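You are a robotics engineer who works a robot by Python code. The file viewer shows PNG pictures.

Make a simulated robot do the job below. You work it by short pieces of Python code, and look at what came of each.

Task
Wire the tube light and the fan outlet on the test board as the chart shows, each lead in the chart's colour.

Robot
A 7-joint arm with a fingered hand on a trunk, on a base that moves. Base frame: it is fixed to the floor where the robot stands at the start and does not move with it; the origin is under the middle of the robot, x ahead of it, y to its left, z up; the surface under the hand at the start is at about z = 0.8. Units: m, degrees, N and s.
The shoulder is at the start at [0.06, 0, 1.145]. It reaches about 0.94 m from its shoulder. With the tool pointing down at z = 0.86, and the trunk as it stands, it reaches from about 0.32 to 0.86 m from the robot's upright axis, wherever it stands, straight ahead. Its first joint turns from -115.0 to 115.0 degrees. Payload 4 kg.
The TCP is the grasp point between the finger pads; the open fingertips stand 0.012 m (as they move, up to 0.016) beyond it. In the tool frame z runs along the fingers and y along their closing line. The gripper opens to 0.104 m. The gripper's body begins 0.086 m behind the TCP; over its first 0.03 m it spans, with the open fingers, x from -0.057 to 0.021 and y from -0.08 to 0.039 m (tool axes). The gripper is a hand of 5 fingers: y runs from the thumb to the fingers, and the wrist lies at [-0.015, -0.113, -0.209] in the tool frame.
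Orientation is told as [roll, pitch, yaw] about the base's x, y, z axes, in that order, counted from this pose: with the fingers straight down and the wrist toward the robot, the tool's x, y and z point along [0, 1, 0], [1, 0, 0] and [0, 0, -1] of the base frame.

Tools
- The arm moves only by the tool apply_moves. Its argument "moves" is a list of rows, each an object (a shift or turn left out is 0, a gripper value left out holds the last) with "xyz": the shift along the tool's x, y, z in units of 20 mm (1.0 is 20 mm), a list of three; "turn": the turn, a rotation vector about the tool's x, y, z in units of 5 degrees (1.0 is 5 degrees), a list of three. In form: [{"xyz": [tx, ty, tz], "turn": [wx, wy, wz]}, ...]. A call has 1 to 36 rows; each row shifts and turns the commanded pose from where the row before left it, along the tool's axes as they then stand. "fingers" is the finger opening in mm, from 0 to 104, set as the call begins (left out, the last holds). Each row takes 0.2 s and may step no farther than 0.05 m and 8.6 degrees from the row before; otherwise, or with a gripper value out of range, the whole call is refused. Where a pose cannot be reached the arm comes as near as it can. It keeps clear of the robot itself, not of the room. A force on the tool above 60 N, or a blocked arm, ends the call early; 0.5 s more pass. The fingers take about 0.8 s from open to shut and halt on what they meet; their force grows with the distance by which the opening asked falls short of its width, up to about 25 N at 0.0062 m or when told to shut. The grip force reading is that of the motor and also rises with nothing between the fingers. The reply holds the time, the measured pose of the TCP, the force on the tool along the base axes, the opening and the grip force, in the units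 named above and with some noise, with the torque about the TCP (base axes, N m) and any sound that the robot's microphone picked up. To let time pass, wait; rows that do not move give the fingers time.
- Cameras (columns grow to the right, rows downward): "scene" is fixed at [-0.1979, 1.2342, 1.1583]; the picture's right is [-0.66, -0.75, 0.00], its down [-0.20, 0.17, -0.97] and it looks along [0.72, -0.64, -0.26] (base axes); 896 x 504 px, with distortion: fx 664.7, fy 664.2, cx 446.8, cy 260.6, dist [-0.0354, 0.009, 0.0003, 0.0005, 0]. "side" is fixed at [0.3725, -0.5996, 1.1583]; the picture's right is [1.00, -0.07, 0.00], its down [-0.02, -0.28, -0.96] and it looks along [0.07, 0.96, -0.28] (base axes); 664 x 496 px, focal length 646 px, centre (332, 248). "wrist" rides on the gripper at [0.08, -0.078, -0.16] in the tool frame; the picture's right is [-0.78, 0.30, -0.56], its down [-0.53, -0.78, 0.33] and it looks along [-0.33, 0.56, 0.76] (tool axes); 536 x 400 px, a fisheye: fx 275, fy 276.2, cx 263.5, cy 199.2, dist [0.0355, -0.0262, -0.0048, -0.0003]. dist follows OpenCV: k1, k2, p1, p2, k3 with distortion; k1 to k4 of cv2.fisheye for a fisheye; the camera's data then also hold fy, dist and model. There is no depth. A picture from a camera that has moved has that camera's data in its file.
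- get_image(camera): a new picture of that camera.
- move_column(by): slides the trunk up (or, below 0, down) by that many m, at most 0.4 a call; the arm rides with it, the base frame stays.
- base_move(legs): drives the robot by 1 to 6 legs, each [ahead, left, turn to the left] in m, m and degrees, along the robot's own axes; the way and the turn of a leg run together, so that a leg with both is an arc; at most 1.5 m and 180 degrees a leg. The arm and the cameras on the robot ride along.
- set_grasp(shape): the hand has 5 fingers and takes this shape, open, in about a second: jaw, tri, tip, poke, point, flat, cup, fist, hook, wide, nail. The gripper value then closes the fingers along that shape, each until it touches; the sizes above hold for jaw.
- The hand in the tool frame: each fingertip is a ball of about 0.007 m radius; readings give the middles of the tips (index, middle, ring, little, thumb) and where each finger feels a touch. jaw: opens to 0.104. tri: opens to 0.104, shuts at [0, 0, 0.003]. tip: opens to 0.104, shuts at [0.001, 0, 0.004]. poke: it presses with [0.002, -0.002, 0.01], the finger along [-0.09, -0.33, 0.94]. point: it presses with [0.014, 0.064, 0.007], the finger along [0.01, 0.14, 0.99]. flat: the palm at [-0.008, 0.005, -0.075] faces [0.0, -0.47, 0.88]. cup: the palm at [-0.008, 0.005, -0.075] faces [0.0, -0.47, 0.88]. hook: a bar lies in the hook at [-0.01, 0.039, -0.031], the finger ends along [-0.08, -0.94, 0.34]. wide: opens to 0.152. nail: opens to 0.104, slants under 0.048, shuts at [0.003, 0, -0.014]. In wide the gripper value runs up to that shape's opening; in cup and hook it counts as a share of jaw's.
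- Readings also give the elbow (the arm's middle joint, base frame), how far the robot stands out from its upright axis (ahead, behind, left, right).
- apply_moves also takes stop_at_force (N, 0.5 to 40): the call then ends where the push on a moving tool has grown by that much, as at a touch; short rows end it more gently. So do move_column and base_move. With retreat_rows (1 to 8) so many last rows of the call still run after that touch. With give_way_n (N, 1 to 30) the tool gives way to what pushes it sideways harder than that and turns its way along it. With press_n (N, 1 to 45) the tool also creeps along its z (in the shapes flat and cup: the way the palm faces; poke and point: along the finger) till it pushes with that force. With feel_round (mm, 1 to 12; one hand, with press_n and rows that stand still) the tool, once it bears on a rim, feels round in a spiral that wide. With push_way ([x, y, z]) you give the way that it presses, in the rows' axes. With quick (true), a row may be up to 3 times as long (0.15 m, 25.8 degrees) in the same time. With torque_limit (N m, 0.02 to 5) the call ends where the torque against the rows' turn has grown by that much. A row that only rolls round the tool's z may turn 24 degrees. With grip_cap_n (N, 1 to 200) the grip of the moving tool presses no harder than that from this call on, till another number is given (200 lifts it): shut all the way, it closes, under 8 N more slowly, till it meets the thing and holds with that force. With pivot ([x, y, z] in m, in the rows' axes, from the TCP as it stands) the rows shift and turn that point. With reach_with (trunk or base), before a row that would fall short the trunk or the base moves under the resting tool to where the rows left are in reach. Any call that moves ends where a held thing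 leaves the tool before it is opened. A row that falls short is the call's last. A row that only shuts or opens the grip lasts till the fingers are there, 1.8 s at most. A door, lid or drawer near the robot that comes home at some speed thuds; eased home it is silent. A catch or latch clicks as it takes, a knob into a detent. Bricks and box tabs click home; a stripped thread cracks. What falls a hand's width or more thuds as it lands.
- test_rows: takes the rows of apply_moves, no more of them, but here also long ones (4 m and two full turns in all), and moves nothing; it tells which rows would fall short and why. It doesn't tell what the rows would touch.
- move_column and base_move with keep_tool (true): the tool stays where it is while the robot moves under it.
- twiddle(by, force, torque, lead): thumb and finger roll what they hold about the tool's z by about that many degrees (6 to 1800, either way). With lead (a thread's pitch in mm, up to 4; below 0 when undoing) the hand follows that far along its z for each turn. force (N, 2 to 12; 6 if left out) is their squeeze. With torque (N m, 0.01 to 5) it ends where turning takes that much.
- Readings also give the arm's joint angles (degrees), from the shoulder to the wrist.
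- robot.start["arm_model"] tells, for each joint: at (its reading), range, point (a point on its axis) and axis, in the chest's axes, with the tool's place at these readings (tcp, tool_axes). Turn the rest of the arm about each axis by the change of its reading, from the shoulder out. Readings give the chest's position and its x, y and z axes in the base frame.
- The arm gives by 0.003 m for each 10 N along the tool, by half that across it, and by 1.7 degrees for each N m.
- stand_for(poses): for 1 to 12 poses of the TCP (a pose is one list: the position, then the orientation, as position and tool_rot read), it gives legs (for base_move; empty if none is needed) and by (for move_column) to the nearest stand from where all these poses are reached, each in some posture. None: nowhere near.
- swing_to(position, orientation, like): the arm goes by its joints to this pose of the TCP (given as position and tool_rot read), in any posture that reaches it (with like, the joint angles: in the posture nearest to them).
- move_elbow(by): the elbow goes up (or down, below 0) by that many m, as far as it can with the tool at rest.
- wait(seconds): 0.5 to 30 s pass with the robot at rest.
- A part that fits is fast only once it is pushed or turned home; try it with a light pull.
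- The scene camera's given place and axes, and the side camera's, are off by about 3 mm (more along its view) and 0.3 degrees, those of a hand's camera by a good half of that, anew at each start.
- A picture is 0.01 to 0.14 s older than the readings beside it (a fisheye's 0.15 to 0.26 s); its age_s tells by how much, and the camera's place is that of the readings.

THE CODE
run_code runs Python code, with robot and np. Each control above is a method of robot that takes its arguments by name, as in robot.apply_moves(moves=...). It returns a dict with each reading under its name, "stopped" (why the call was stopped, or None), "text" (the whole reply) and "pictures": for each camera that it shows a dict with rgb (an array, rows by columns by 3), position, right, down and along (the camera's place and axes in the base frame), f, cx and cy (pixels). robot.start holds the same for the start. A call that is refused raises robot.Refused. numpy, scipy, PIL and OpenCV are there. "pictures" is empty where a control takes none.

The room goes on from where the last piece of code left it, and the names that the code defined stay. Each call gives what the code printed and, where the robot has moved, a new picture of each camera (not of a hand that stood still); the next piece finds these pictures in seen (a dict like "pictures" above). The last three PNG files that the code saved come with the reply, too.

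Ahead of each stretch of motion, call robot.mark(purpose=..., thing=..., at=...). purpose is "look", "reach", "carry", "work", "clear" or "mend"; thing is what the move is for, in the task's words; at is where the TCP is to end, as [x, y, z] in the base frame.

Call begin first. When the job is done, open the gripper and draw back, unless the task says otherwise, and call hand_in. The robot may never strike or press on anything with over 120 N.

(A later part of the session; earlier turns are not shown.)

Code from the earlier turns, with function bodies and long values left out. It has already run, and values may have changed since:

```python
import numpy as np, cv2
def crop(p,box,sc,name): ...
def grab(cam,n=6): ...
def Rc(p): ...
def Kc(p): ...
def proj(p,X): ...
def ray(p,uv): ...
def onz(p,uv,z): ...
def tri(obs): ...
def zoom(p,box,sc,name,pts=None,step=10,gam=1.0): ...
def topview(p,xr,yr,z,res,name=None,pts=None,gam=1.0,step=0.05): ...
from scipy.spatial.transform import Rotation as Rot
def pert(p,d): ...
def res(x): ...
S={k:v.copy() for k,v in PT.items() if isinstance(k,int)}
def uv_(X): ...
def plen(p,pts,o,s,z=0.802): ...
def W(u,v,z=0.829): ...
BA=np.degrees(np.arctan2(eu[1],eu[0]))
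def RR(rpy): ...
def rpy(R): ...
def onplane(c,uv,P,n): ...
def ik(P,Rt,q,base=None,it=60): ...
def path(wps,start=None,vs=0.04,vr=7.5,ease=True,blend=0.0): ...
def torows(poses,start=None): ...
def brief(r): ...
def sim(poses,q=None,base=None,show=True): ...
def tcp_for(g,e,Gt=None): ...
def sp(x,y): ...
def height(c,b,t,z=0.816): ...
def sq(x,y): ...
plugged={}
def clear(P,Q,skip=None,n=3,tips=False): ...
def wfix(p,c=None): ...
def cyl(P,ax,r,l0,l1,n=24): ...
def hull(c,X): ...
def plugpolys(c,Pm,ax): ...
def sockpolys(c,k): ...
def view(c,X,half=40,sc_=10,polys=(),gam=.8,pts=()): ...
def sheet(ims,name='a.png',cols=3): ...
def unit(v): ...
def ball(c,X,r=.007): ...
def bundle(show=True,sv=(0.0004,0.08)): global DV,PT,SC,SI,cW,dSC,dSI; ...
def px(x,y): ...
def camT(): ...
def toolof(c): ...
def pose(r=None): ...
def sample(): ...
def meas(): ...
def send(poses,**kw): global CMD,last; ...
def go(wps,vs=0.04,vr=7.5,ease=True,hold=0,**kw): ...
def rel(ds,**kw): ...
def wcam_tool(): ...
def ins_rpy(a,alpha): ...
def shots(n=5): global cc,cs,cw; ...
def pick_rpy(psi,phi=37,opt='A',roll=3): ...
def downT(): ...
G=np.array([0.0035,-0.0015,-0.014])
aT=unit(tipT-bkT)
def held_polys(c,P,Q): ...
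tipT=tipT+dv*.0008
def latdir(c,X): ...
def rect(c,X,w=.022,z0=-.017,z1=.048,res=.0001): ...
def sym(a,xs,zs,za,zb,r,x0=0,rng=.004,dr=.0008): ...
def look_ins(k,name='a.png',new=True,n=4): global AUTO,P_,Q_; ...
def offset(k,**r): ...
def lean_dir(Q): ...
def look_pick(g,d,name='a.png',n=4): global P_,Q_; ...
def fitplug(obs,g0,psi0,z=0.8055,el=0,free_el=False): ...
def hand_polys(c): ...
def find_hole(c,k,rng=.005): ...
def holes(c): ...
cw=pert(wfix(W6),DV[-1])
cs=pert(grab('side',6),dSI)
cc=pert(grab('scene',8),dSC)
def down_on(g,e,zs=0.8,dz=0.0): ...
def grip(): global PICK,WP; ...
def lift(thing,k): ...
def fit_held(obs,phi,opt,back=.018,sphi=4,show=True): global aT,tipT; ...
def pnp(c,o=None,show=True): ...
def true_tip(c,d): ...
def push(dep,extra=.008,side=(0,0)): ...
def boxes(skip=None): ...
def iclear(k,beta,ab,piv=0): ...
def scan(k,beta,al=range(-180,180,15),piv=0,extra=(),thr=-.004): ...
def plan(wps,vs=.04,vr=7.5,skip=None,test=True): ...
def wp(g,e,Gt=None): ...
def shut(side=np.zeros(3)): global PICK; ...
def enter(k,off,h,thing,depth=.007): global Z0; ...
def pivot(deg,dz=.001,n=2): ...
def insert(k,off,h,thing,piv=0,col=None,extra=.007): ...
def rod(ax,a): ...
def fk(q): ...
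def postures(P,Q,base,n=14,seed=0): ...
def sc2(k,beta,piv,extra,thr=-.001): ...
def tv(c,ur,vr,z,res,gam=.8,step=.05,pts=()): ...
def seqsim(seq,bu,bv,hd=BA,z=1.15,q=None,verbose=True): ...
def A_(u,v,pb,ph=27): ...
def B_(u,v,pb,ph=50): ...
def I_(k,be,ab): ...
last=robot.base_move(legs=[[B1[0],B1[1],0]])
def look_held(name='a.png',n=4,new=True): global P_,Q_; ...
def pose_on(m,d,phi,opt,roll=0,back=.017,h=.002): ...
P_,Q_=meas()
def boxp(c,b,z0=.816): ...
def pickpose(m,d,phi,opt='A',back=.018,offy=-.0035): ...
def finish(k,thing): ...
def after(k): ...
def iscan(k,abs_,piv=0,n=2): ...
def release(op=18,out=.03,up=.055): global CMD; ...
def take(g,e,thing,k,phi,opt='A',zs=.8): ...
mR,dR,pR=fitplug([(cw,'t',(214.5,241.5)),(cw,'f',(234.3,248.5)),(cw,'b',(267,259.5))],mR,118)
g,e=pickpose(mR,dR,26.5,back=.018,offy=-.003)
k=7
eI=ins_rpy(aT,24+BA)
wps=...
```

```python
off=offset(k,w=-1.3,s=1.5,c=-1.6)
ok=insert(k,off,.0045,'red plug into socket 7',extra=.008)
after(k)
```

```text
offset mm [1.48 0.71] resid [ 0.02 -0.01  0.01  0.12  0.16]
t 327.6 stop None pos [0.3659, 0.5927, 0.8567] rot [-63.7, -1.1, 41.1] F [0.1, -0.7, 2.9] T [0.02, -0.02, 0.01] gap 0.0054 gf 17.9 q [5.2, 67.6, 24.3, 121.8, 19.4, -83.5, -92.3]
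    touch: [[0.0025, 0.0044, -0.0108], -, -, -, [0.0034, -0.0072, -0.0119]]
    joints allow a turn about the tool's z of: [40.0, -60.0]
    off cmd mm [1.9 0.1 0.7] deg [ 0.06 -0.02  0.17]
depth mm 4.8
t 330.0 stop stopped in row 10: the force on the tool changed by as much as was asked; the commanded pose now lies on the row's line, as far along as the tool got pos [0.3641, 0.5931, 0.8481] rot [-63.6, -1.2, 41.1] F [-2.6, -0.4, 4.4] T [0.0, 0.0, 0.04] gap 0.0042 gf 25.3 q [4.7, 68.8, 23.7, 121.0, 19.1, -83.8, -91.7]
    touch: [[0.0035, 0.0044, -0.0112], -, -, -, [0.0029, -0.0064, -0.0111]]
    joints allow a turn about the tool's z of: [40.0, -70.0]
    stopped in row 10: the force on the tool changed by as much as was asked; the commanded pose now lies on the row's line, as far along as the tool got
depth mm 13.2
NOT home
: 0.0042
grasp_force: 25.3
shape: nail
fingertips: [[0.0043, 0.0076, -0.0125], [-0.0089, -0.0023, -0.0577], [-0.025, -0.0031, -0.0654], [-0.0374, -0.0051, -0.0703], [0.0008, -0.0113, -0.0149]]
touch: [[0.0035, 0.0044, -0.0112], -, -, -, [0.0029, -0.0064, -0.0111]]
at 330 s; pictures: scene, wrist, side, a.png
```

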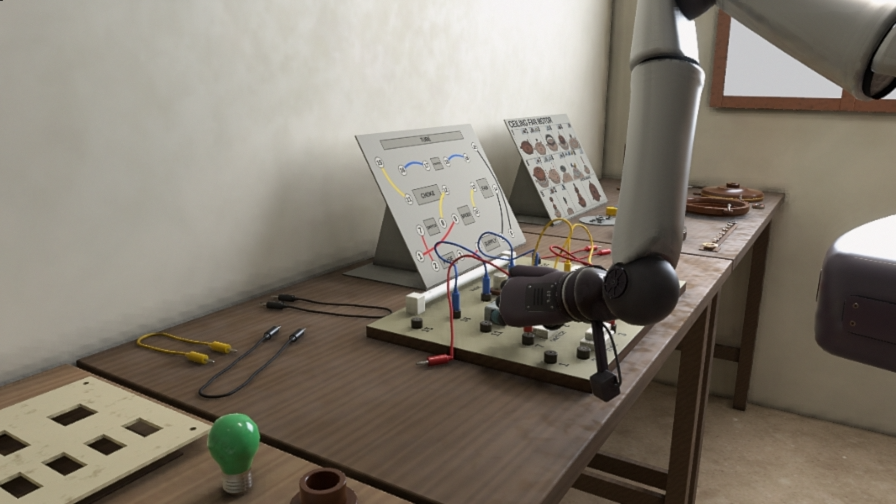

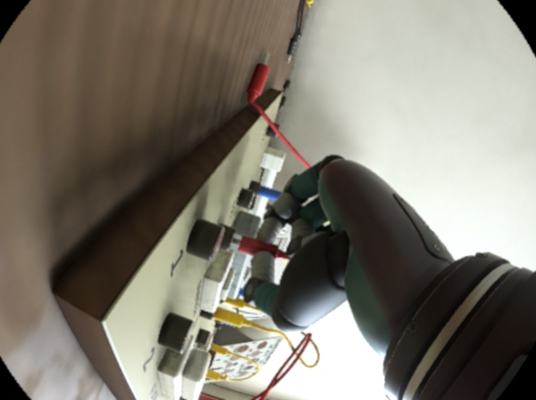

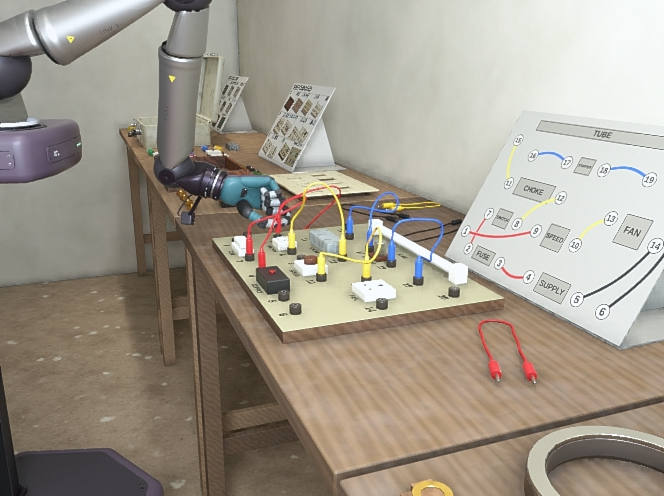

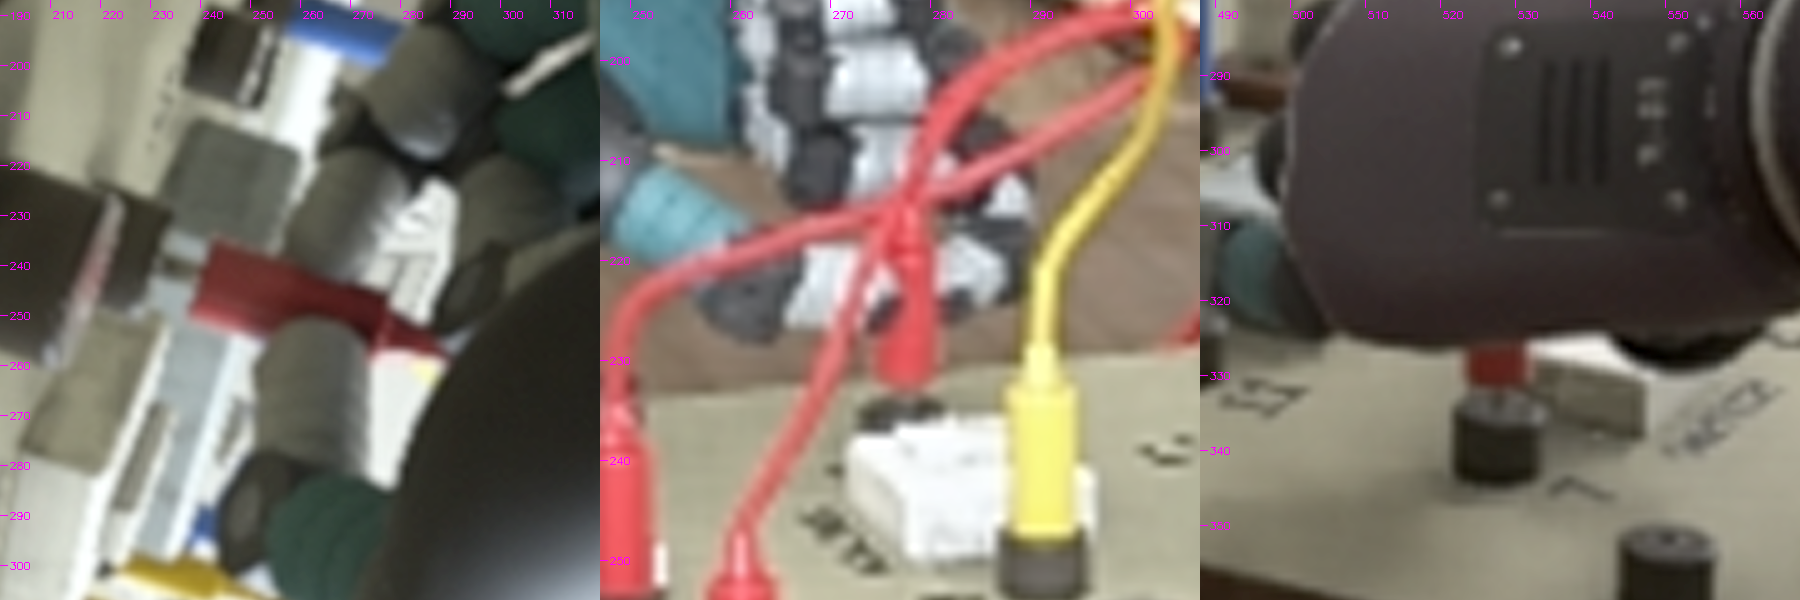

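```python
def finish(k,thing,s=None,n=6):
    F=np.array(last['wrist_force']); s=np.clip(F[:2]*.0007,-.002,.002) if s is None else s
    r=rel([[s[0],s[1],-.001]]+[[0,0,-.002]]*(n-1)+[[0,0,0]],fingers=0,grip_cap_n=200,stop_at_force=17)
    print('depth mm %.1f'%((Z0-meas()[0][2])*1000))
    if 'snap' in r['text']: plugged[k]=thing; print('SNAP')
finish(k,'red'); after(k)
```

```text
t 331.7 stop None pos [0.3628, 0.5941, 0.8421] rot [-63.9, -1.6, 41.2] F [1.0, -0.7, 16.4] T [0.14, 0.05, -0.03] gap 0.0043 gf 24.7 q [4.2, 70.3, 23.1, 120.3, 18.5, -85.0, -91.0]
    touch: [[0.0043, 0.0047, -0.01], -, -, -, [0.0019, -0.0061, -0.0121]]
    joints allow a turn about the tool's z of: [320.0, -70.0]
    heard: snap
    off cmd mm [1.1 0.9 5.4] deg [ 0.05 -0.53  0.02]
depth mm 18.9
SNAP
: 0.0043
grasp_force: 24.7
shape: nail
fingertips: [[0.0039, 0.0084, -0.0125], [-0.0088, -0.0025, -0.0579], [-0.025, -0.0031, -0.0654], [-0.0374, -0.0051, -0.0703], [0.0001, -0.011, -0.0164]]
touch: [[0.0043, 0.0047, -0.01], -, -, -, [0.0019, -0.0061, -0.0121]]
at 332 s; pictures: scene, wrist, side, a.png
```

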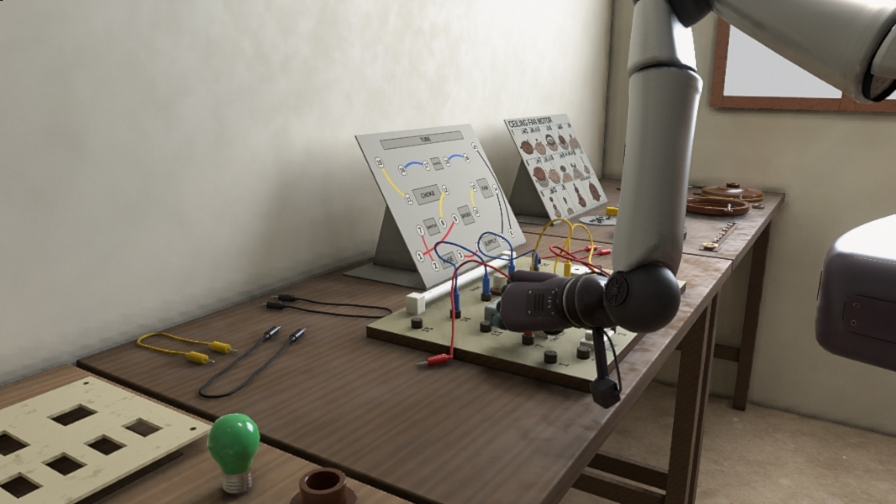

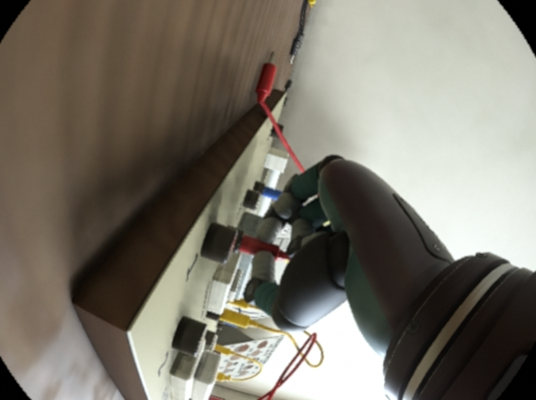

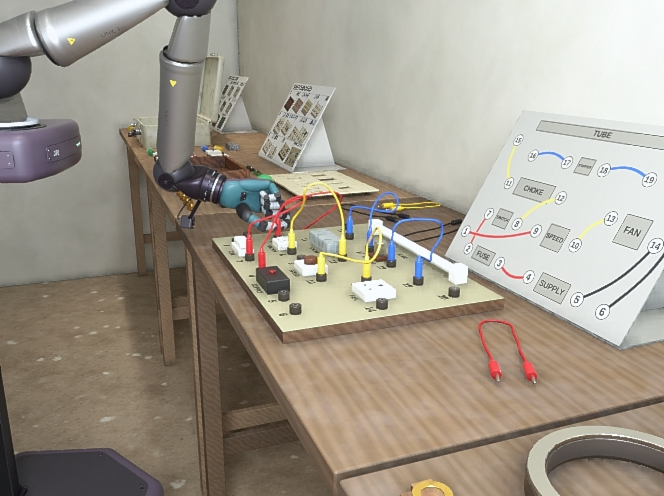

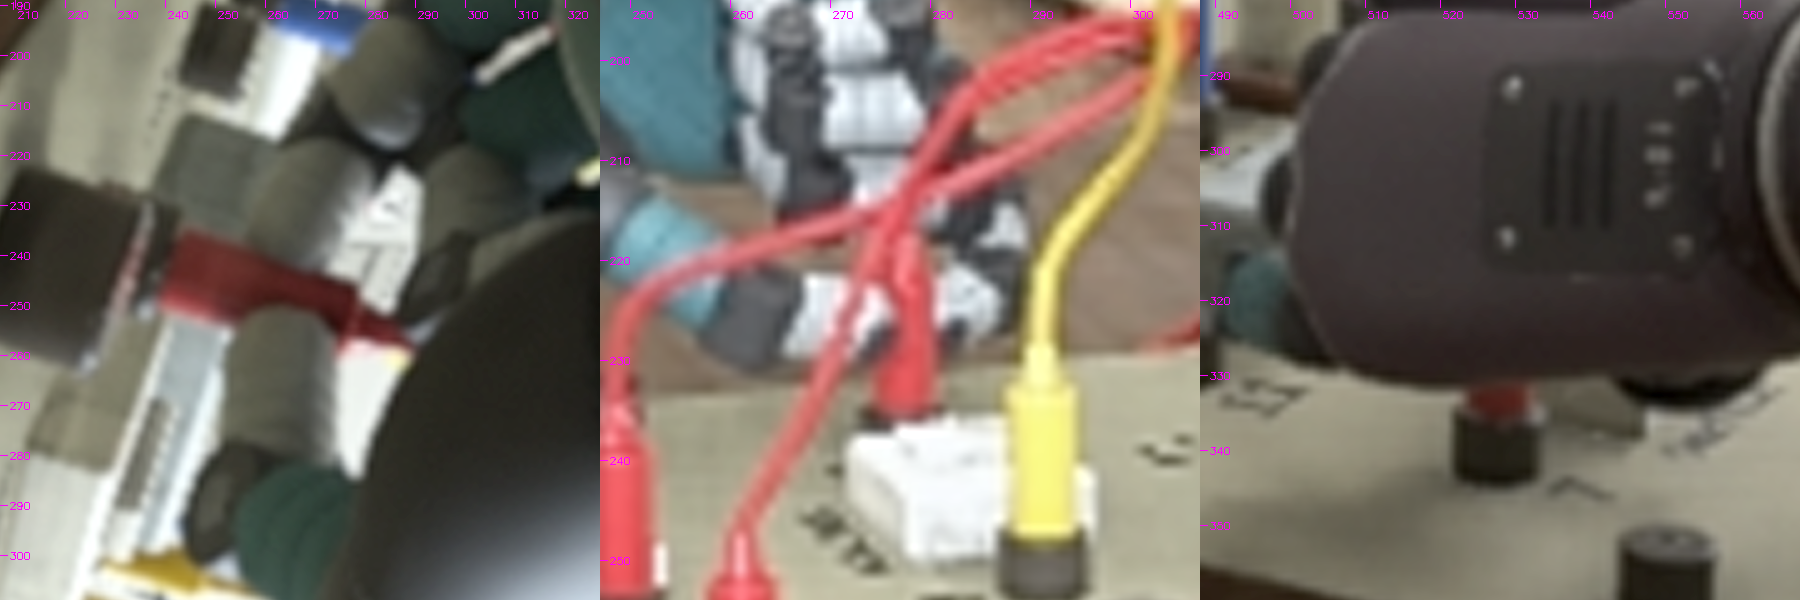

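```python
release(18,.03,.055)
shots(1); shots(4); X=W(.03,.275,.81)
sheet([view(cw,X,50,320/50),view(cs,X,25,320/25),view(cc,X,30,320/30)],'a.png')
```

```text
t 333.3 stop None pos [0.341, 0.6134, 0.8959] rot [-63.6, -0.9, 41.0] F [0.1, 0.5, -0.5] T [-0.03, 0.01, 0.01] gap 0.0187 gf 0.1 q [3.3, 61.1, 29.0, 127.7, 26.3, -85.1, -93.7]
    joints allow a turn about the tool's z of: [290.0, -60.0]
    off cmd mm [-1.4 -0.7 -1.6] deg [-0.13  0.1  -0.07]
at 333 s; pictures: scene, wrist, side, a.png
```

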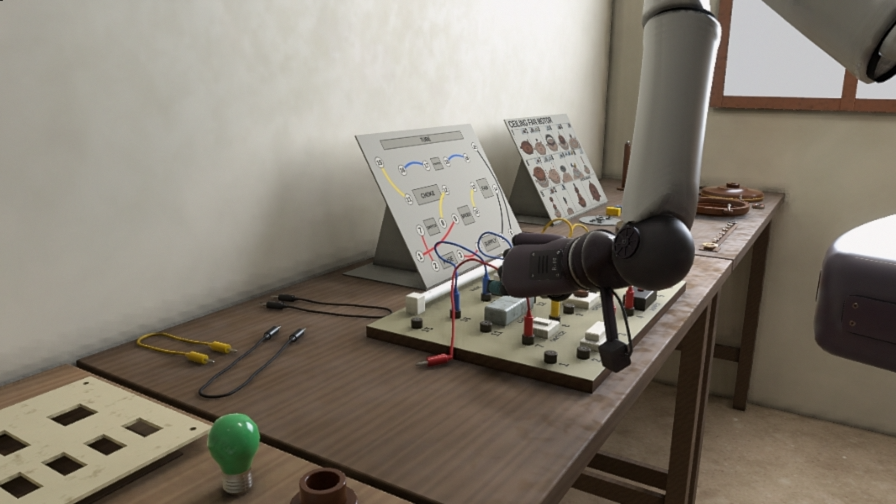

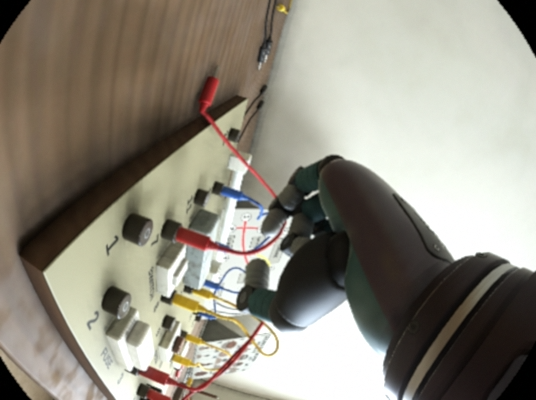

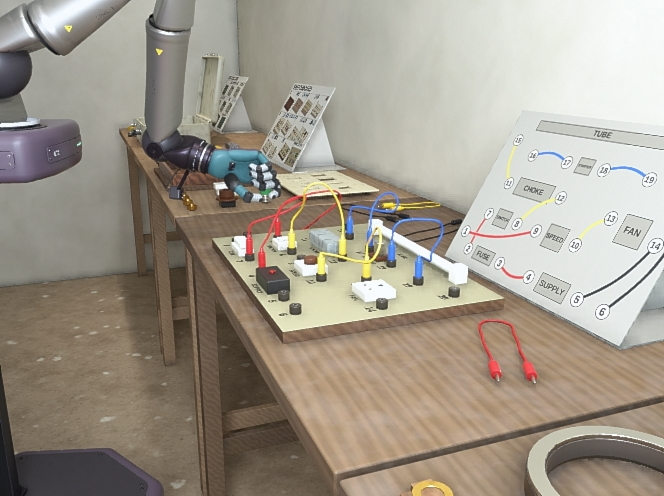

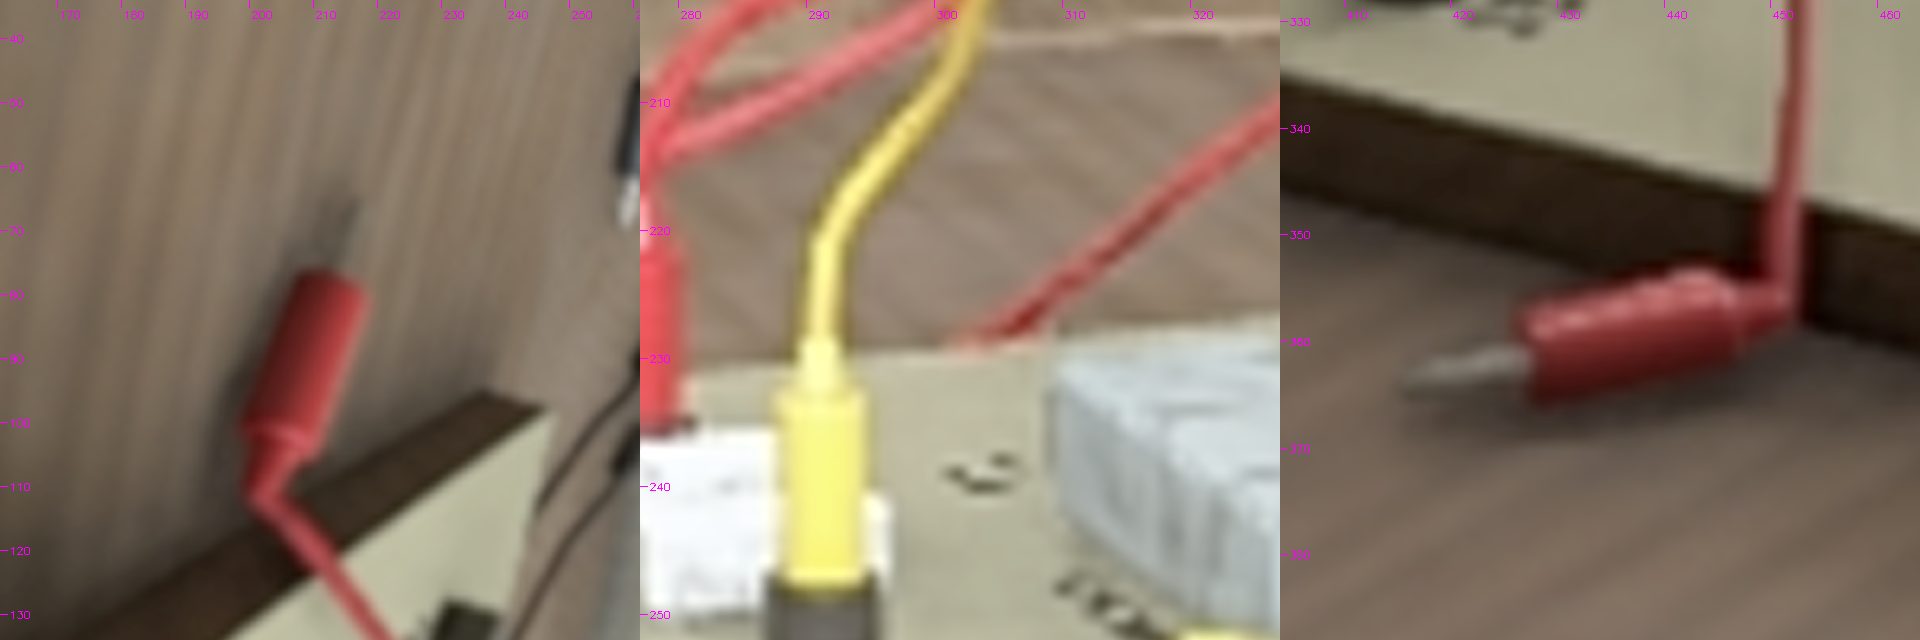

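```python
OB=[(cc,'t',(415.7,363.7)),(cc,'f',(427.5,361.3)),(cc,'b',(445.5,357.5)),(cc,'e',(451.5,356.5)),(cw,'t',(216.5,65)),(cw,'f',(213,78)),(cw,'b',(204.5,103)),(cw,'e',(201.5,111))]
mb,db,pb=fitplug(OB,W(.03,.28,0),60,free_el=True); print('tip',mb+db*.0285)
mb,db,pb=fitplug(OB,W(.03,.28,0),60)
for roll in (-6,0):
    s=''
    for phi in (8,12,16,20,24,27):
        g,e=pose_on(mb,db,phi,'A',roll,back=.017,h=.002); c_=clear(tcp_for(g,e),RR(e),None,2); c_=[x for x in c_ if x[2]!='table'][0]; s+=' %d:%.1f(%s/%s)'%(phi,c_[0]*1000,c_[1],c_[2])
    print(roll,s)
for be in (-63,-70,-76,-82):
    print(be,[(ab,)+iclear(2,be,ab) for ab in (-10,0,10,20,30,40,50,60)])
def trace(c1,pts1,c2,poly2):
    poly2=np.array(poly2,float); t=np.linspace(0,len(poly2)-1,200); P2=np.c_[np.interp(t,range(len(poly2)),poly2[:,0]),np.interp(t,range(len(poly2)),poly2[:,1])]
    for a in pts1:
        o=np.array(c1['position']); r=ray(c1,np.array(a,float)); r=r[1] if isinstance(r,tuple) else r
        X=o+np.linspace(.3,1.5,1200)[:,None]*np.ravel(r)/np.linalg.norm(r); U=proj(c2,X); D=np.linalg.norm(U[:,None]-P2[None],axis=2).min(1); i=np.nanargmin(D)
        print(a,np.round(uv_(X[i]),3),X[i][2].round(3),'err %.1f'%D[i])
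trace(cc,[(452,340),(454,315),(454,290),(456,272),(470,260),(490,264)],cw,[(201.5,111),(222,134),(250,168),(275,196),(288,215)])
```

```text
mid [0.4097 0.7155 0.807 ] [0.0306 0.2695] psi 70.7 el 3.4 res [-0.1  0.  -1.1 -0.1  0.1 -0.7  0.8 -1.5  0.7 -0.8 -1.  -0.1 -1.3 -0.7 -1.4  0.2  0.1  0.1]
tip [0.4191 0.7423 0.8053]
mid [0.4107 0.7149 0.8062] [0.0314 0.2687] psi 74.4 el 0.6 res [ 0.5 -0.4 -1.  -0.1 -0.8  0.2 -0.4 -0.3  1.1 -0.9 -1.2  0.1 -2.4 -0.  -2.7  0.9  1.7  1.1]
-6  8:-1.3(midPIP/board) 12:-2.5(midPIP/board) 16:-3.7(midPIP/board) 20:-5.5(ringPIP/board) 24:-8.1(ringPIP/board) 27:-9.0(litPIP/board)
0  8:-4.8(midPIP/board) 12:-5.9(midPIP/board) 16:-7.1(midPIP/board) 20:-8.7(ringPIP/board) 24:-9.0(litPIP/board) 27:-9.0(litPIP/board)
-63 [(-10, 0.0187, 'ttip', 'board'), (0, 0.0158, 'idxDIP-idxPIP0', 's1'), (10, 0.0125, 'idxDIP-idxPIP0', 's1'), (20, 0.0109, 'idxDIP-idxPIP0', 's1'), (30, 0.0103, 'idxDIP', 's1'), (40, 0.0085, 'idxDIP', 's1'), (50, 0.0085, 'idxDIP', 's1'), (60, 0.0045, 'ttip-thIP0', 'fusetop')]
-70 [(-10, 0.0019, 'cam', 'table'), (0, 0.0078, 'cam', 'table'), (10, 0.0108, 'idxDIP-idxPIP0', 's1'), (20, 0.0093, 'idxDIP-idxPIP0', 's1'), (30, 0.0092, 'idxDIP-idxPIP0', 's1'), (40, 0.0081, 'idxDIP', 's1'), (50, 0.0082, 'idxDIP', 's1'), (60, 0.0046, 'ttip-thIP0', 'fusetop')]
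-76 [(-10, -0.0159, 'cam', 'table'), (0, -0.0014, 'cam', 'table'), (10, 0.0094, 'idxPIP', 's1'), (20, 0.0078, 'idxDIP-idxPIP0', 's1'), (30, 0.0077, 'idxDIP-idxPIP0', 's1'), (40, 0.0078, 'idxDIP', 's1'), (50, 0.008, 'idxDIP', 's1'), (60, 0.0047, 'ttip-thIP0', 'fusetop')]
-82 [(-10, -0.018, 'cam', 'table'), (0, -0.0015, 'cam', 'table'), (10, 0.0056, 'idxPIP-idxMCP0', 's1'), (20, 0.0063, 'idxPIP', 's1'), (30, 0.0062, 'idxDIP-idxPIP0', 's1'), (40, 0.0065, 'idxDIP-idxPIP0', 's1'), (50, 0.0077, 'idxDIP', 's1'), (60, 0.0047, 'ttip-thIP0', 'fusetop')]
(452, 340) [0.026 0.238] 0.824 err 0.1
(454, 315) [0.038 0.213] 0.849 err 0.1
(454, 290) [0.056 0.185] 0.874 err 0.4
(456, 272) [0.063 0.167] 0.895 err 0.2
(470, 260) [0.044 0.162] 0.914 err 0.1
(490, 264) [-0.237  0.631] 1.059 err 0.3
at 333 s; pictures: none, as the robot has not moved
```

```python
mb,db,pb=fitplug(OB,W(.03,.28,0),60,z=.806,el=2)
for dpsi in (0,10,20):
  for roll in (-6,-3,0):
    s=''
    for phi in (-4,0,4,8):
        d2=Rot.from_euler('z',dpsi,degrees=True).apply([db[0],db[1],0]); g,e=pose_on(mb,d2,phi,'A',roll,back=.016,h=.002+abs(roll)*.0002); c_=clear(tcp_for(g,e),RR(e),None,3); c_=[x for x in c_ if x[2]!='table'][0]; s+=' %d:%.1f(%s)'%(phi,c_[0]*1000,c_[1])
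    print(dpsi,roll,s)
for be in (-86,-92):
    print(be,[(ab,)+iclear(2,be,ab) for ab in (5,10,15,20,30)])
    for ab in (10,20):
        e=[be,0,ab+BA]; plan([wp(S[2]+[0,0,.06],e),wp(S[2]+[0,0,.014],e)],skip=2)
```

```text
mid [0.4104 0.7151 0.8065] [0.0311 0.269 ] psi 72.4 el 2.2 res [ 0.1 -0.  -1.2  0.  -0.3 -0.2  0.2 -0.9  0.7 -0.7 -1.2  0.1 -1.9 -0.3 -2.1  0.6  1.2  0.4]
0 -6  -4:2.3(idxDIP) 0:2.1(midPIP) 4:1.0(midPIP) 8:-0.1(midPIP)
0 -3  -4:0.8(midPIP) 0:-0.2(midPIP) 4:-1.2(midPIP) 8:-2.3(midPIP)
0 0  -4:-1.5(midPIP) 0:-2.5(midPIP) 4:-3.6(midPIP) 8:-4.7(midPIP)
10 -6  -4:3.1(midPIP) 0:2.1(midPIP) 4:1.0(midPIP) 8:-0.1(midPIP)
10 -3  -4:0.8(midPIP) 0:-0.2(midPIP) 4:-1.2(midPIP) 8:-2.3(midPIP)
10 0  -4:-1.5(midPIP) 0:-2.5(midPIP) 4:-3.6(midPIP) 8:-4.7(midPIP)
20 -6  -4:4.1(midPIP) 0:2.8(midPIP) 4:1.5(midPIP) 8:0.2(midPIP)
20 -3  -4:1.9(midPIP) 0:0.6(midPIP) 4:-0.7(midPIP) 8:-2.0(midPIP)
20 0  -4:-0.2(midPIP) 0:-1.5(midPIP) 4:-2.9(midPIP) 8:-4.3(midPIP)
-86 [(5, 0.0028, 'idxPIP-idxMCP0', 's1'), (10, 0.003, 'idxPIP-idxMCP0', 's1'), (15, 0.0039, 'idxPIP-idxMCP0', 's1'), (20, 0.0045, 'idxPIP', 's1'), (30, 0.0049, 'idxPIP', 's1')]
sim q [  -4.   70.   27.  126.   36. -105.  -94.] err 0.0000 margin 10 elbow [0.22 0.58 1.26] wrist [0.1  0.7  0.96]
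sim q [ -11.   83.   21.  117.   43. -115.  -90.] err 0.0002 margin 0 elbow [0.23 0.62 1.19] wrist [0.09 0.7  0.88]
sim q [ -11.   84.   21.  116.   43. -115.  -90.] err 0.0000 margin 0 elbow [0.23 0.62 1.18] wrist [0.09 0.7  0.87]
7 rows; clearance (0.0025, 'idxPIP-idxMCP0', 's1')
every row is in reach
sim q [  -2.   68.   25.  128.   28. -100.  -94.] err 0.0000 margin 15 elbow [0.21 0.56 1.28] wrist [0.1  0.68 0.97]
sim q [ -10.   78.   17.  126.   33. -115.  -90.] err 0.0002 margin 0 elbow [0.23 0.61 1.22] wrist [0.07 0.67 0.91]
sim q [ -12.   84.   15.  120.   33. -115.  -87.] err 0.0002 margin 0 elbow [0.23 0.63 1.18] wrist [0.07 0.67 0.87]
6 rows; clearance (0.004, 'idxPIP', 's1')
every row is in reach
-92 [(5, -0.0012, 'idxPIP-idxMCP0', 's1'), (10, -0.0009, 'idxPIP-idxMCP0', 's1'), (15, 0.0002, 'idxPIP-idxMCP0', 's1'), (20, 0.0016, 'idxPIP-idxMCP0', 's1'), (30, 0.0023, 'idxPIP', 's1')]
sim q [  -6.   72.   25.  124.   36. -108.  -95.] err 0.0000 margin 7 elbow [0.22 0.59 1.26] wrist [0.1  0.7  0.95]
sim q [ -18.   84.   16.  115.   49. -115.  -88.] err 0.0002 margin 0 elbow [0.22 0.66 1.19] wrist [0.09 0.71 0.87]
sim q [ -18.   86.   15.  113.   49. -115.  -88.] err 0.0002 margin 0 elbow [0.22 0.66 1.17] wrist [0.09 0.71 0.85]
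7 rows; clearance (-0.0014, 'idxPIP-idxMCP0', 's1')
every row is in reach
sim q [  -5.   72.   22.  127.   29. -108.  -94.] err 0.0000 margin 7 elbow [0.22 0.58 1.26] wrist [0.09 0.68 0.94]
sim q [ -21.   84.    9.  119.   42. -115.  -83.] err 0.0002 margin 0 elbow [0.22 0.68 1.18] wrist [0.07 0.67 0.86]
sim q [ -21.   86.    9.  117.   42. -115.  -83.] err 0.0002 margin 0 elbow [0.22 0.68 1.17] wrist [0.07 0.67 0.85]
7 rows; clearance (0.0013, 'idxPIP-idxMCP0', 's1')
every row is in reach
at 333 s; pictures: scene, wrist, side
```

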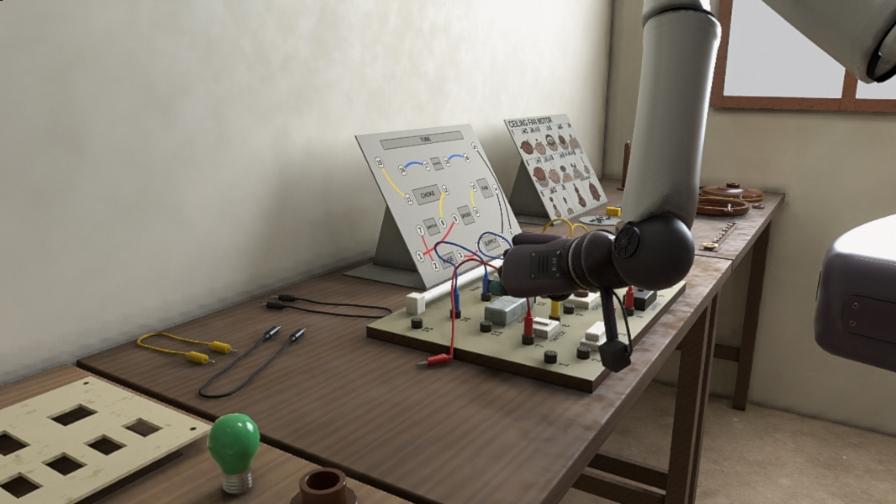

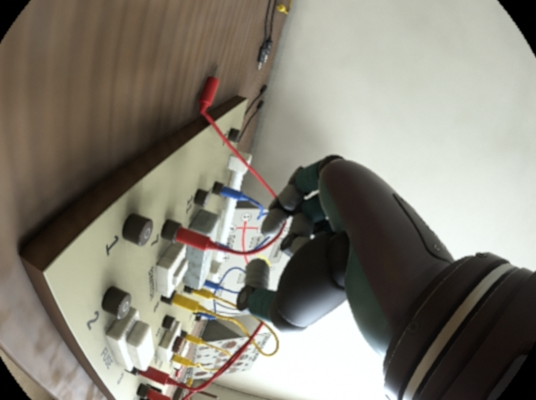

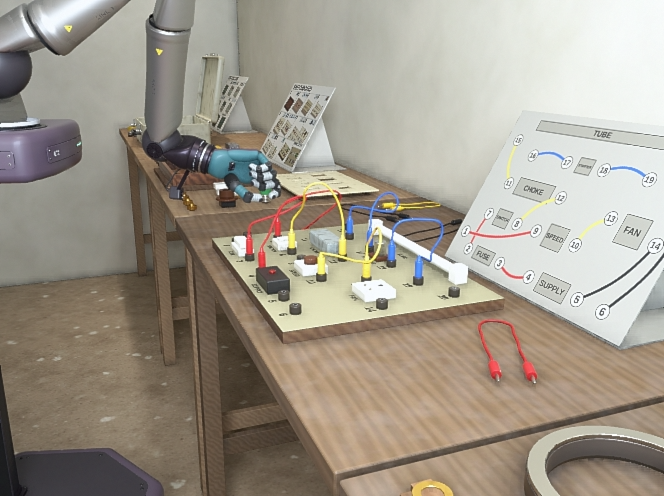

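```python
d2=Rot.from_euler('z',5,degrees=True).apply([db[0],db[1],0]); g,e=pose_on(mb,d2,-9,'A',-2,back=.0165,h=.002); print(g,e,clear(tcp_for(g,e),RR(e),None,3))
wps=[wp(W(-.055,.285,.91),[-45,-1,22]),wp(W(.025,.295,.87),[-18,e[1],e[2]+5]),wp(g+[0,0,.04]+db*.008,[e[0]-2,e[1],e[2]]),wp(g+[0,0,.02]+db*.002,e)]
if plan(wps,vs=.03):
    robot.mark(purpose='reach',thing='second red plug',at=list(tcp_for(g,e)))
    go(wps,vs=.03,fingers=20)
    shots(2); look_pick(mb,db)
```

```text
[0.4095 0.7117 0.8085] [ -9.      -1.9985 -12.6192] [(0.0007, 'midPIP', 'board'), (0.0009, 'ttip', 'table'), (0.0372, 'idxPIP', 's15')]
sim q [  1.  61.  49. 114.  61. -80. -94.] err 0.0000 margin 26 elbow [0.2  0.55 1.32] wrist [0.18 0.79 1.07]
sim q [  6.  71.  53.  95.  68. -73. -81.] err 0.0000 margin 36 elbow [0.22 0.52 1.26] wrist [0.29 0.8  1.06]
sim q [ 11.  75.  52.  96.  61. -66. -72.] err 0.0002 margin 45 elbow [0.22 0.49 1.24] wrist [0.3  0.75 1.02]
13 rows; clearance (0.0132, 'idxDIP', 'board')
every row is in reach
t 336.4 stop None pos [0.411, 0.7091, 0.8159] rot [-8.8, -1.9, -13.0] F [0.0, 0.0, 0.8] T [0.0, 0.0, -0.01] gap 0.0203 gf 0.1 q [11.4, 75.1, 52.0, 95.6, 60.8, -66.2, -72.0]
    joints allow a turn about the tool's z of: [290.0, -50.0]
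    off cmd mm [ 0.5  1.4 -0.2] deg [ 0.18  0.14 -0.39]
at 336 s; pictures: scene, wrist, side, a.png
```

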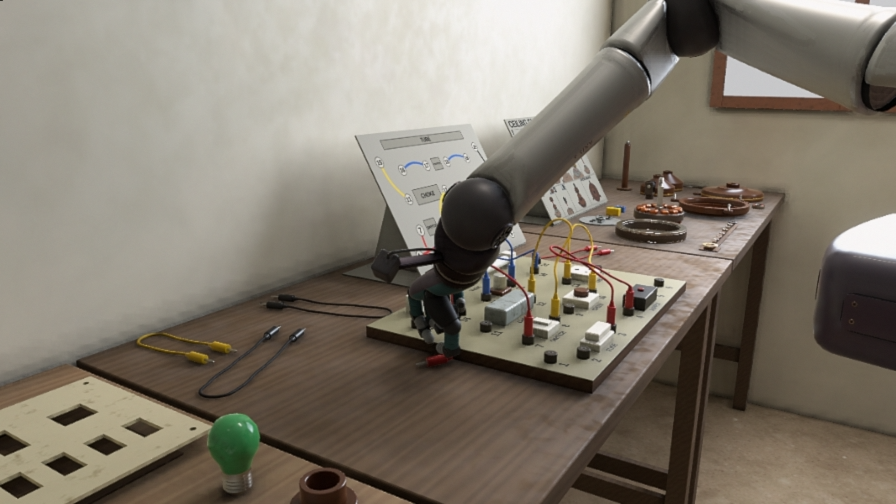

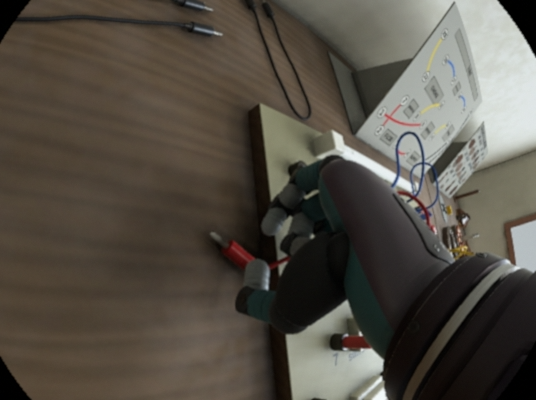

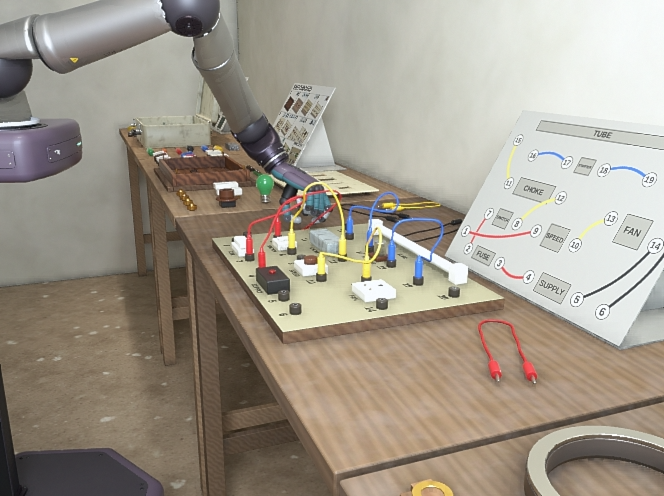

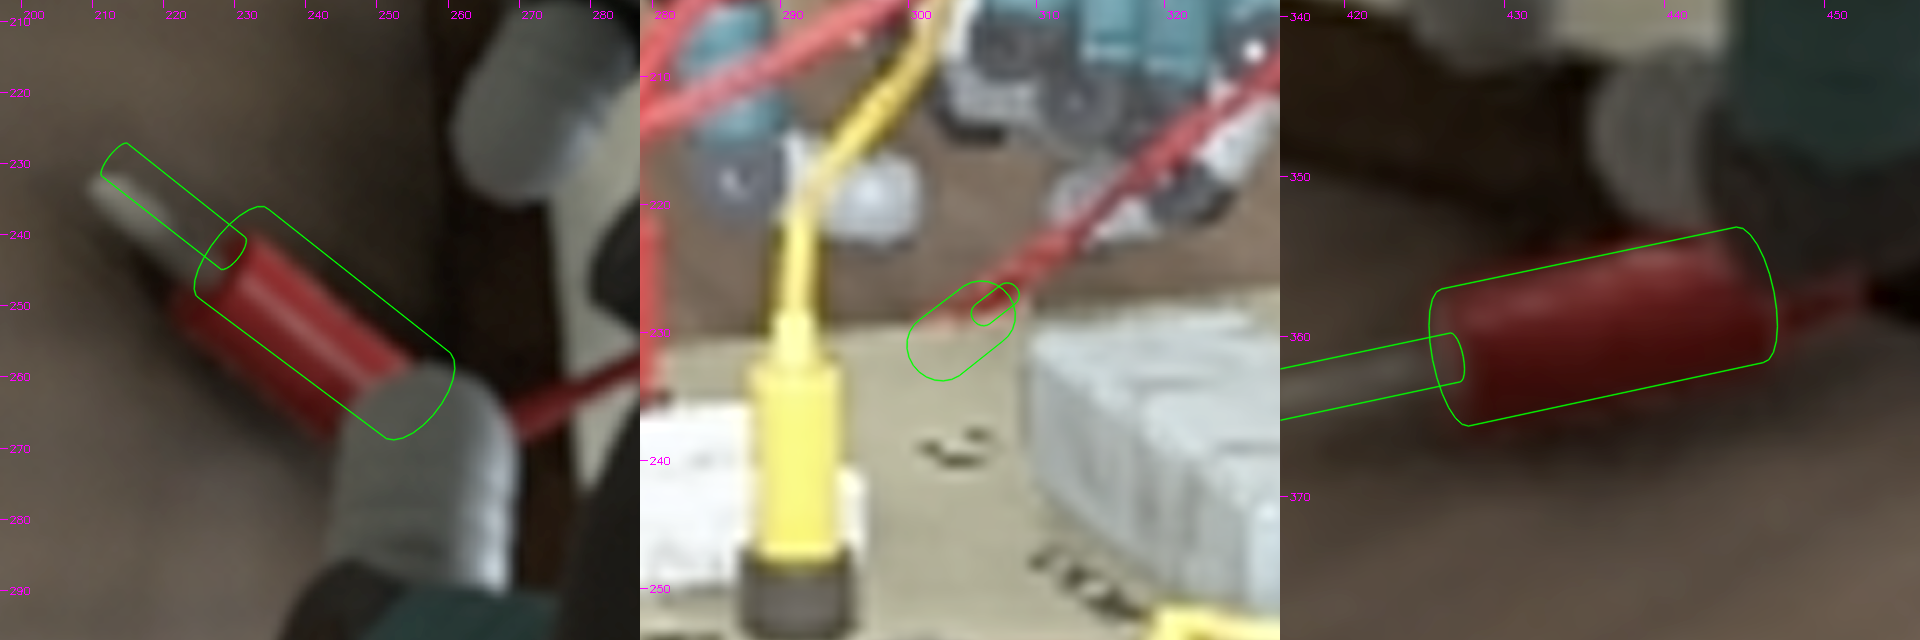

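```python
mb,db,pb=fitplug(OB[:4]+[(cw,'t',(210.3,232)),(cw,'f',(227,245.8))],mb,72,z=.806,el=2,free_el=True)
d2=Rot.from_euler('z',5,degrees=True).apply([db[0],db[1],0]); d2/=np.linalg.norm(d2); g,e=pose_on(mb,d2,-10,'A',-2,back=.0165,h=.002); g[2]=.809; print(g,e,clear(tcp_for(g,e),RR(e),None,3))
go([wp(g+[0,0,.009],e),wp(g,e)],vs=.007,vr=5,stop_at_force=3.5,hold=1)
shots(2); look_pick(mb,db); print(P_+Q_@G-g, last['text'].split('\njoint angles')[0].split('shape')[1])
```

```text
mid [0.407  0.7178 0.8081] [0.0286 0.2725] psi 72.9 el 1.4 res [ 0.2 -0.1 -1.   0.2 -0.1  0.3  0.5 -0.2  0.1  0.5  0.3 -0.2  0.1 -0. ]
[0.4062 0.7144 0.809 ] [-10.      -2.     -12.0841] [(0.0014, 'ttip', 'table'), (0.0019, 'midPIP', 'board'), (0.0419, 'idxPIP', 's15')]
t 337.9 stop None pos [0.4072, 0.7093, 0.7972] rot [-9.8, -2.2, -12.0] F [-0.7, 0.7, 0.3] T [-0.03, -0.03, 0.0] gap 0.0203 gf 0.1 q [10.7, 77.5, 50.8, 95.4, 57.9, -66.7, -71.0]
    joints allow a turn about the tool's z of: [280.0, -50.0]
    off cmd mm [1.2 0.2 0.9] deg [ 0.13 -0.24  0.07]
[0.0011 0.0002 0.0009] : nail
fingertips: [[0.0029, 0.017, -0.014], [-0.0093, -0.004, -0.0479], [-0.0253, -0.0063, -0.0557], [-0.0367, -0.008, -0.0623], [0.0021, -0.0183, -0.0151]]
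at 338 s; pictures: scene, wrist, side, a.png
```

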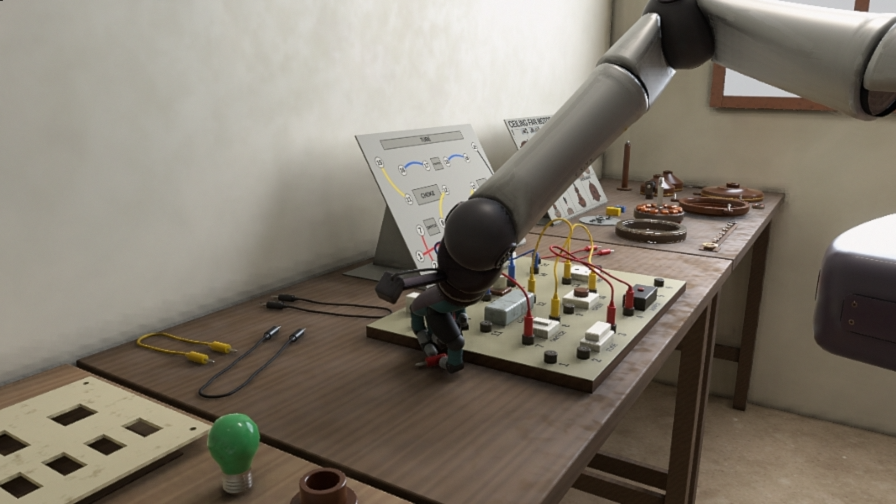

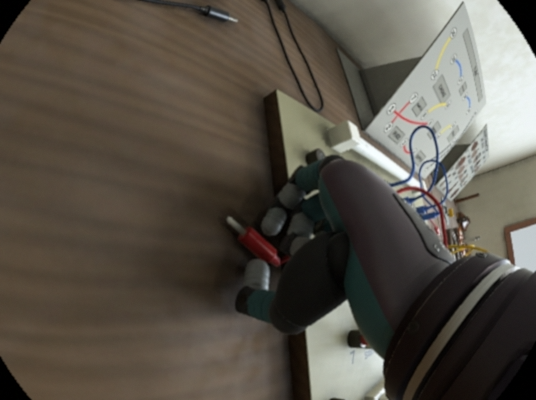

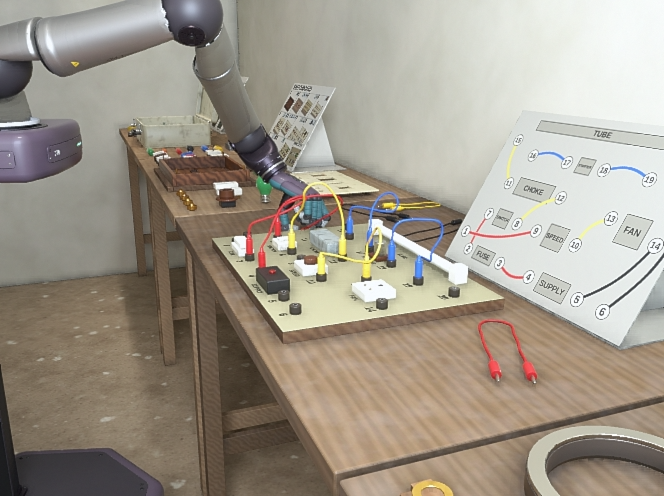

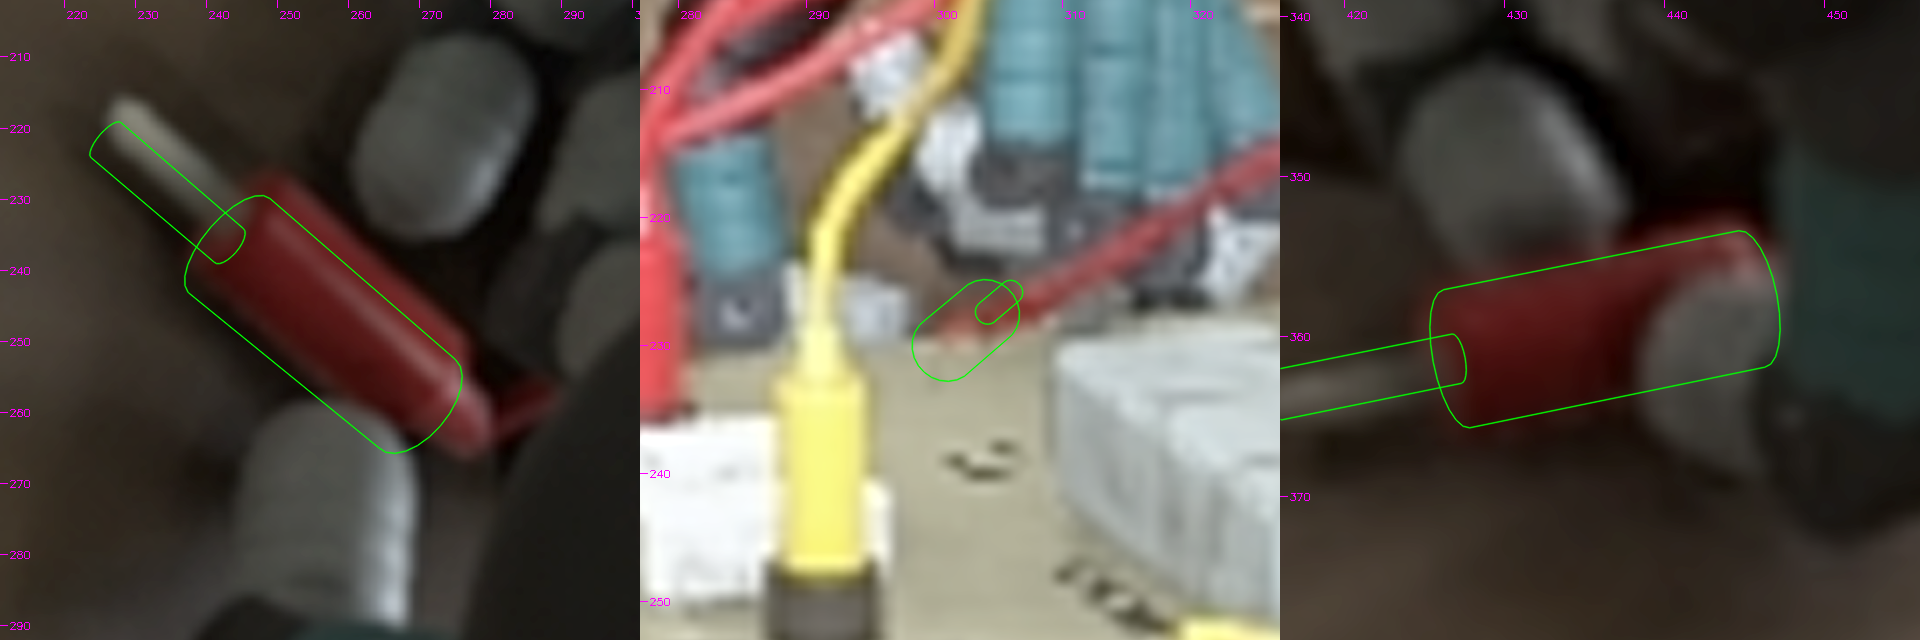

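```python
rel([[0,0,-.0015]]+[[0,0,0]]*3,fingers=0,grip_cap_n=4)
if last['finger_gap']>.004:
    g2=W(.025,.318,.8088); e2=[-8,0,70+BA-90]
    robot.mark(purpose='carry',thing='second red plug, clear of the board edge',at=list(tcp_for(g2,e2)))
    P,Q=meas(); g0=P+Q@G
    go([wp((g0+g2)/2+[0,0,.003],[-9,-1,(e[2]+e2[2])/2]),wp(g2,e2)],vs=.012,vr=6)
    robot.mark(purpose='reach',thing='second red plug, leaning pinch',at=list(tcp_for(g2,[24,0,e2[2]])))
    rel([[0,0,0]]*2,fingers=17)
    go([wp(g2+[0,0,.0005],[24,0,e2[2]])],vr=7,stop_at_force=5)
    m2=g2+W(0,0,0)*0; d2=RR([0,0,e2[2]])[:,0]; m2=np.r_[g2[:2],.8058]+d2*.004
    shots(2); look_pick(m2,d2)
```

```text
t 339.3 stop None pos [0.4078, 0.7076, 0.7945] rot [-9.8, -2.2, -12.1] F [0.4, -0.6, -0.1] T [0.0, 0.02, 0.04] gap 0.0073 gf 4.0 q [10.7, 77.6, 50.6, 95.2, 57.8, -66.6, -70.9]
    mean force: [-0.16, 0.12, 0.34]
    touch: [[0.004, 0.0038, -0.0133], -, -, -, [0.0023, -0.0066, -0.014]]
    joints allow a turn about the tool's z of: [280.0, -50.0]
    off cmd mm [ 0.2 -0.6 -0.5] deg [ 0.07 -0.16 -0.05]
t 341.0 stop None pos [0.3929, 0.7538, 0.7959] rot [-8.1, 0.1, -3.2] F [0.3, -0.3, 0.3] T [-0.03, 0.02, 0.01] gap 0.0071 gf 4.5 q [8.0, 77.4, 51.7, 95.9, 57.7, -62.5, -74.8]
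    touch: [[0.0046, 0.0042, -0.0125], -, -, -, [0.0024, -0.008, -0.013]]
    joints allow a turn about the tool's z of: [290.0, -50.0]
    off cmd mm [ 1.3 -0.2  0.1] deg [-0.16  0.04 -0.08]
t 342.6 stop None pos [0.3928, 0.7537, 0.7958] rot [-8.1, 0.1, -3.2] F [0.2, -0.4, -0.2] T [0.02, 0.02, 0.0] gap 0.0169 gf 0.0 q [8.0, 77.4, 51.7, 95.9, 57.7, -62.5, -74.8]
    mean force: [0.03, 0.09, -0.12]
    joints allow a turn about the tool's z of: [290.0, -50.0]
    off cmd mm [ 0.6 -0.2 -0. ] deg [-0.08  0.02 -0.05]
t 344.6 stop None pos [0.3918, 0.7628, 0.7957] rot [23.9, 0.2, -3.2] F [0.2, -0.1, -0.1] T [-0.01, 0.01, -0.02] gap 0.0169 gf 0.1 q [29.3, 87.1, 57.8, 103.9, 31.3, -40.8, -56.5]
    joints allow a turn about the tool's z of: [230.0, -210.0]
    off cmd mm [-0.9  0.2 -0.3] deg [-0.    0.2   0.01]
at 345 s; pictures: scene, wrist, side, a.png
```

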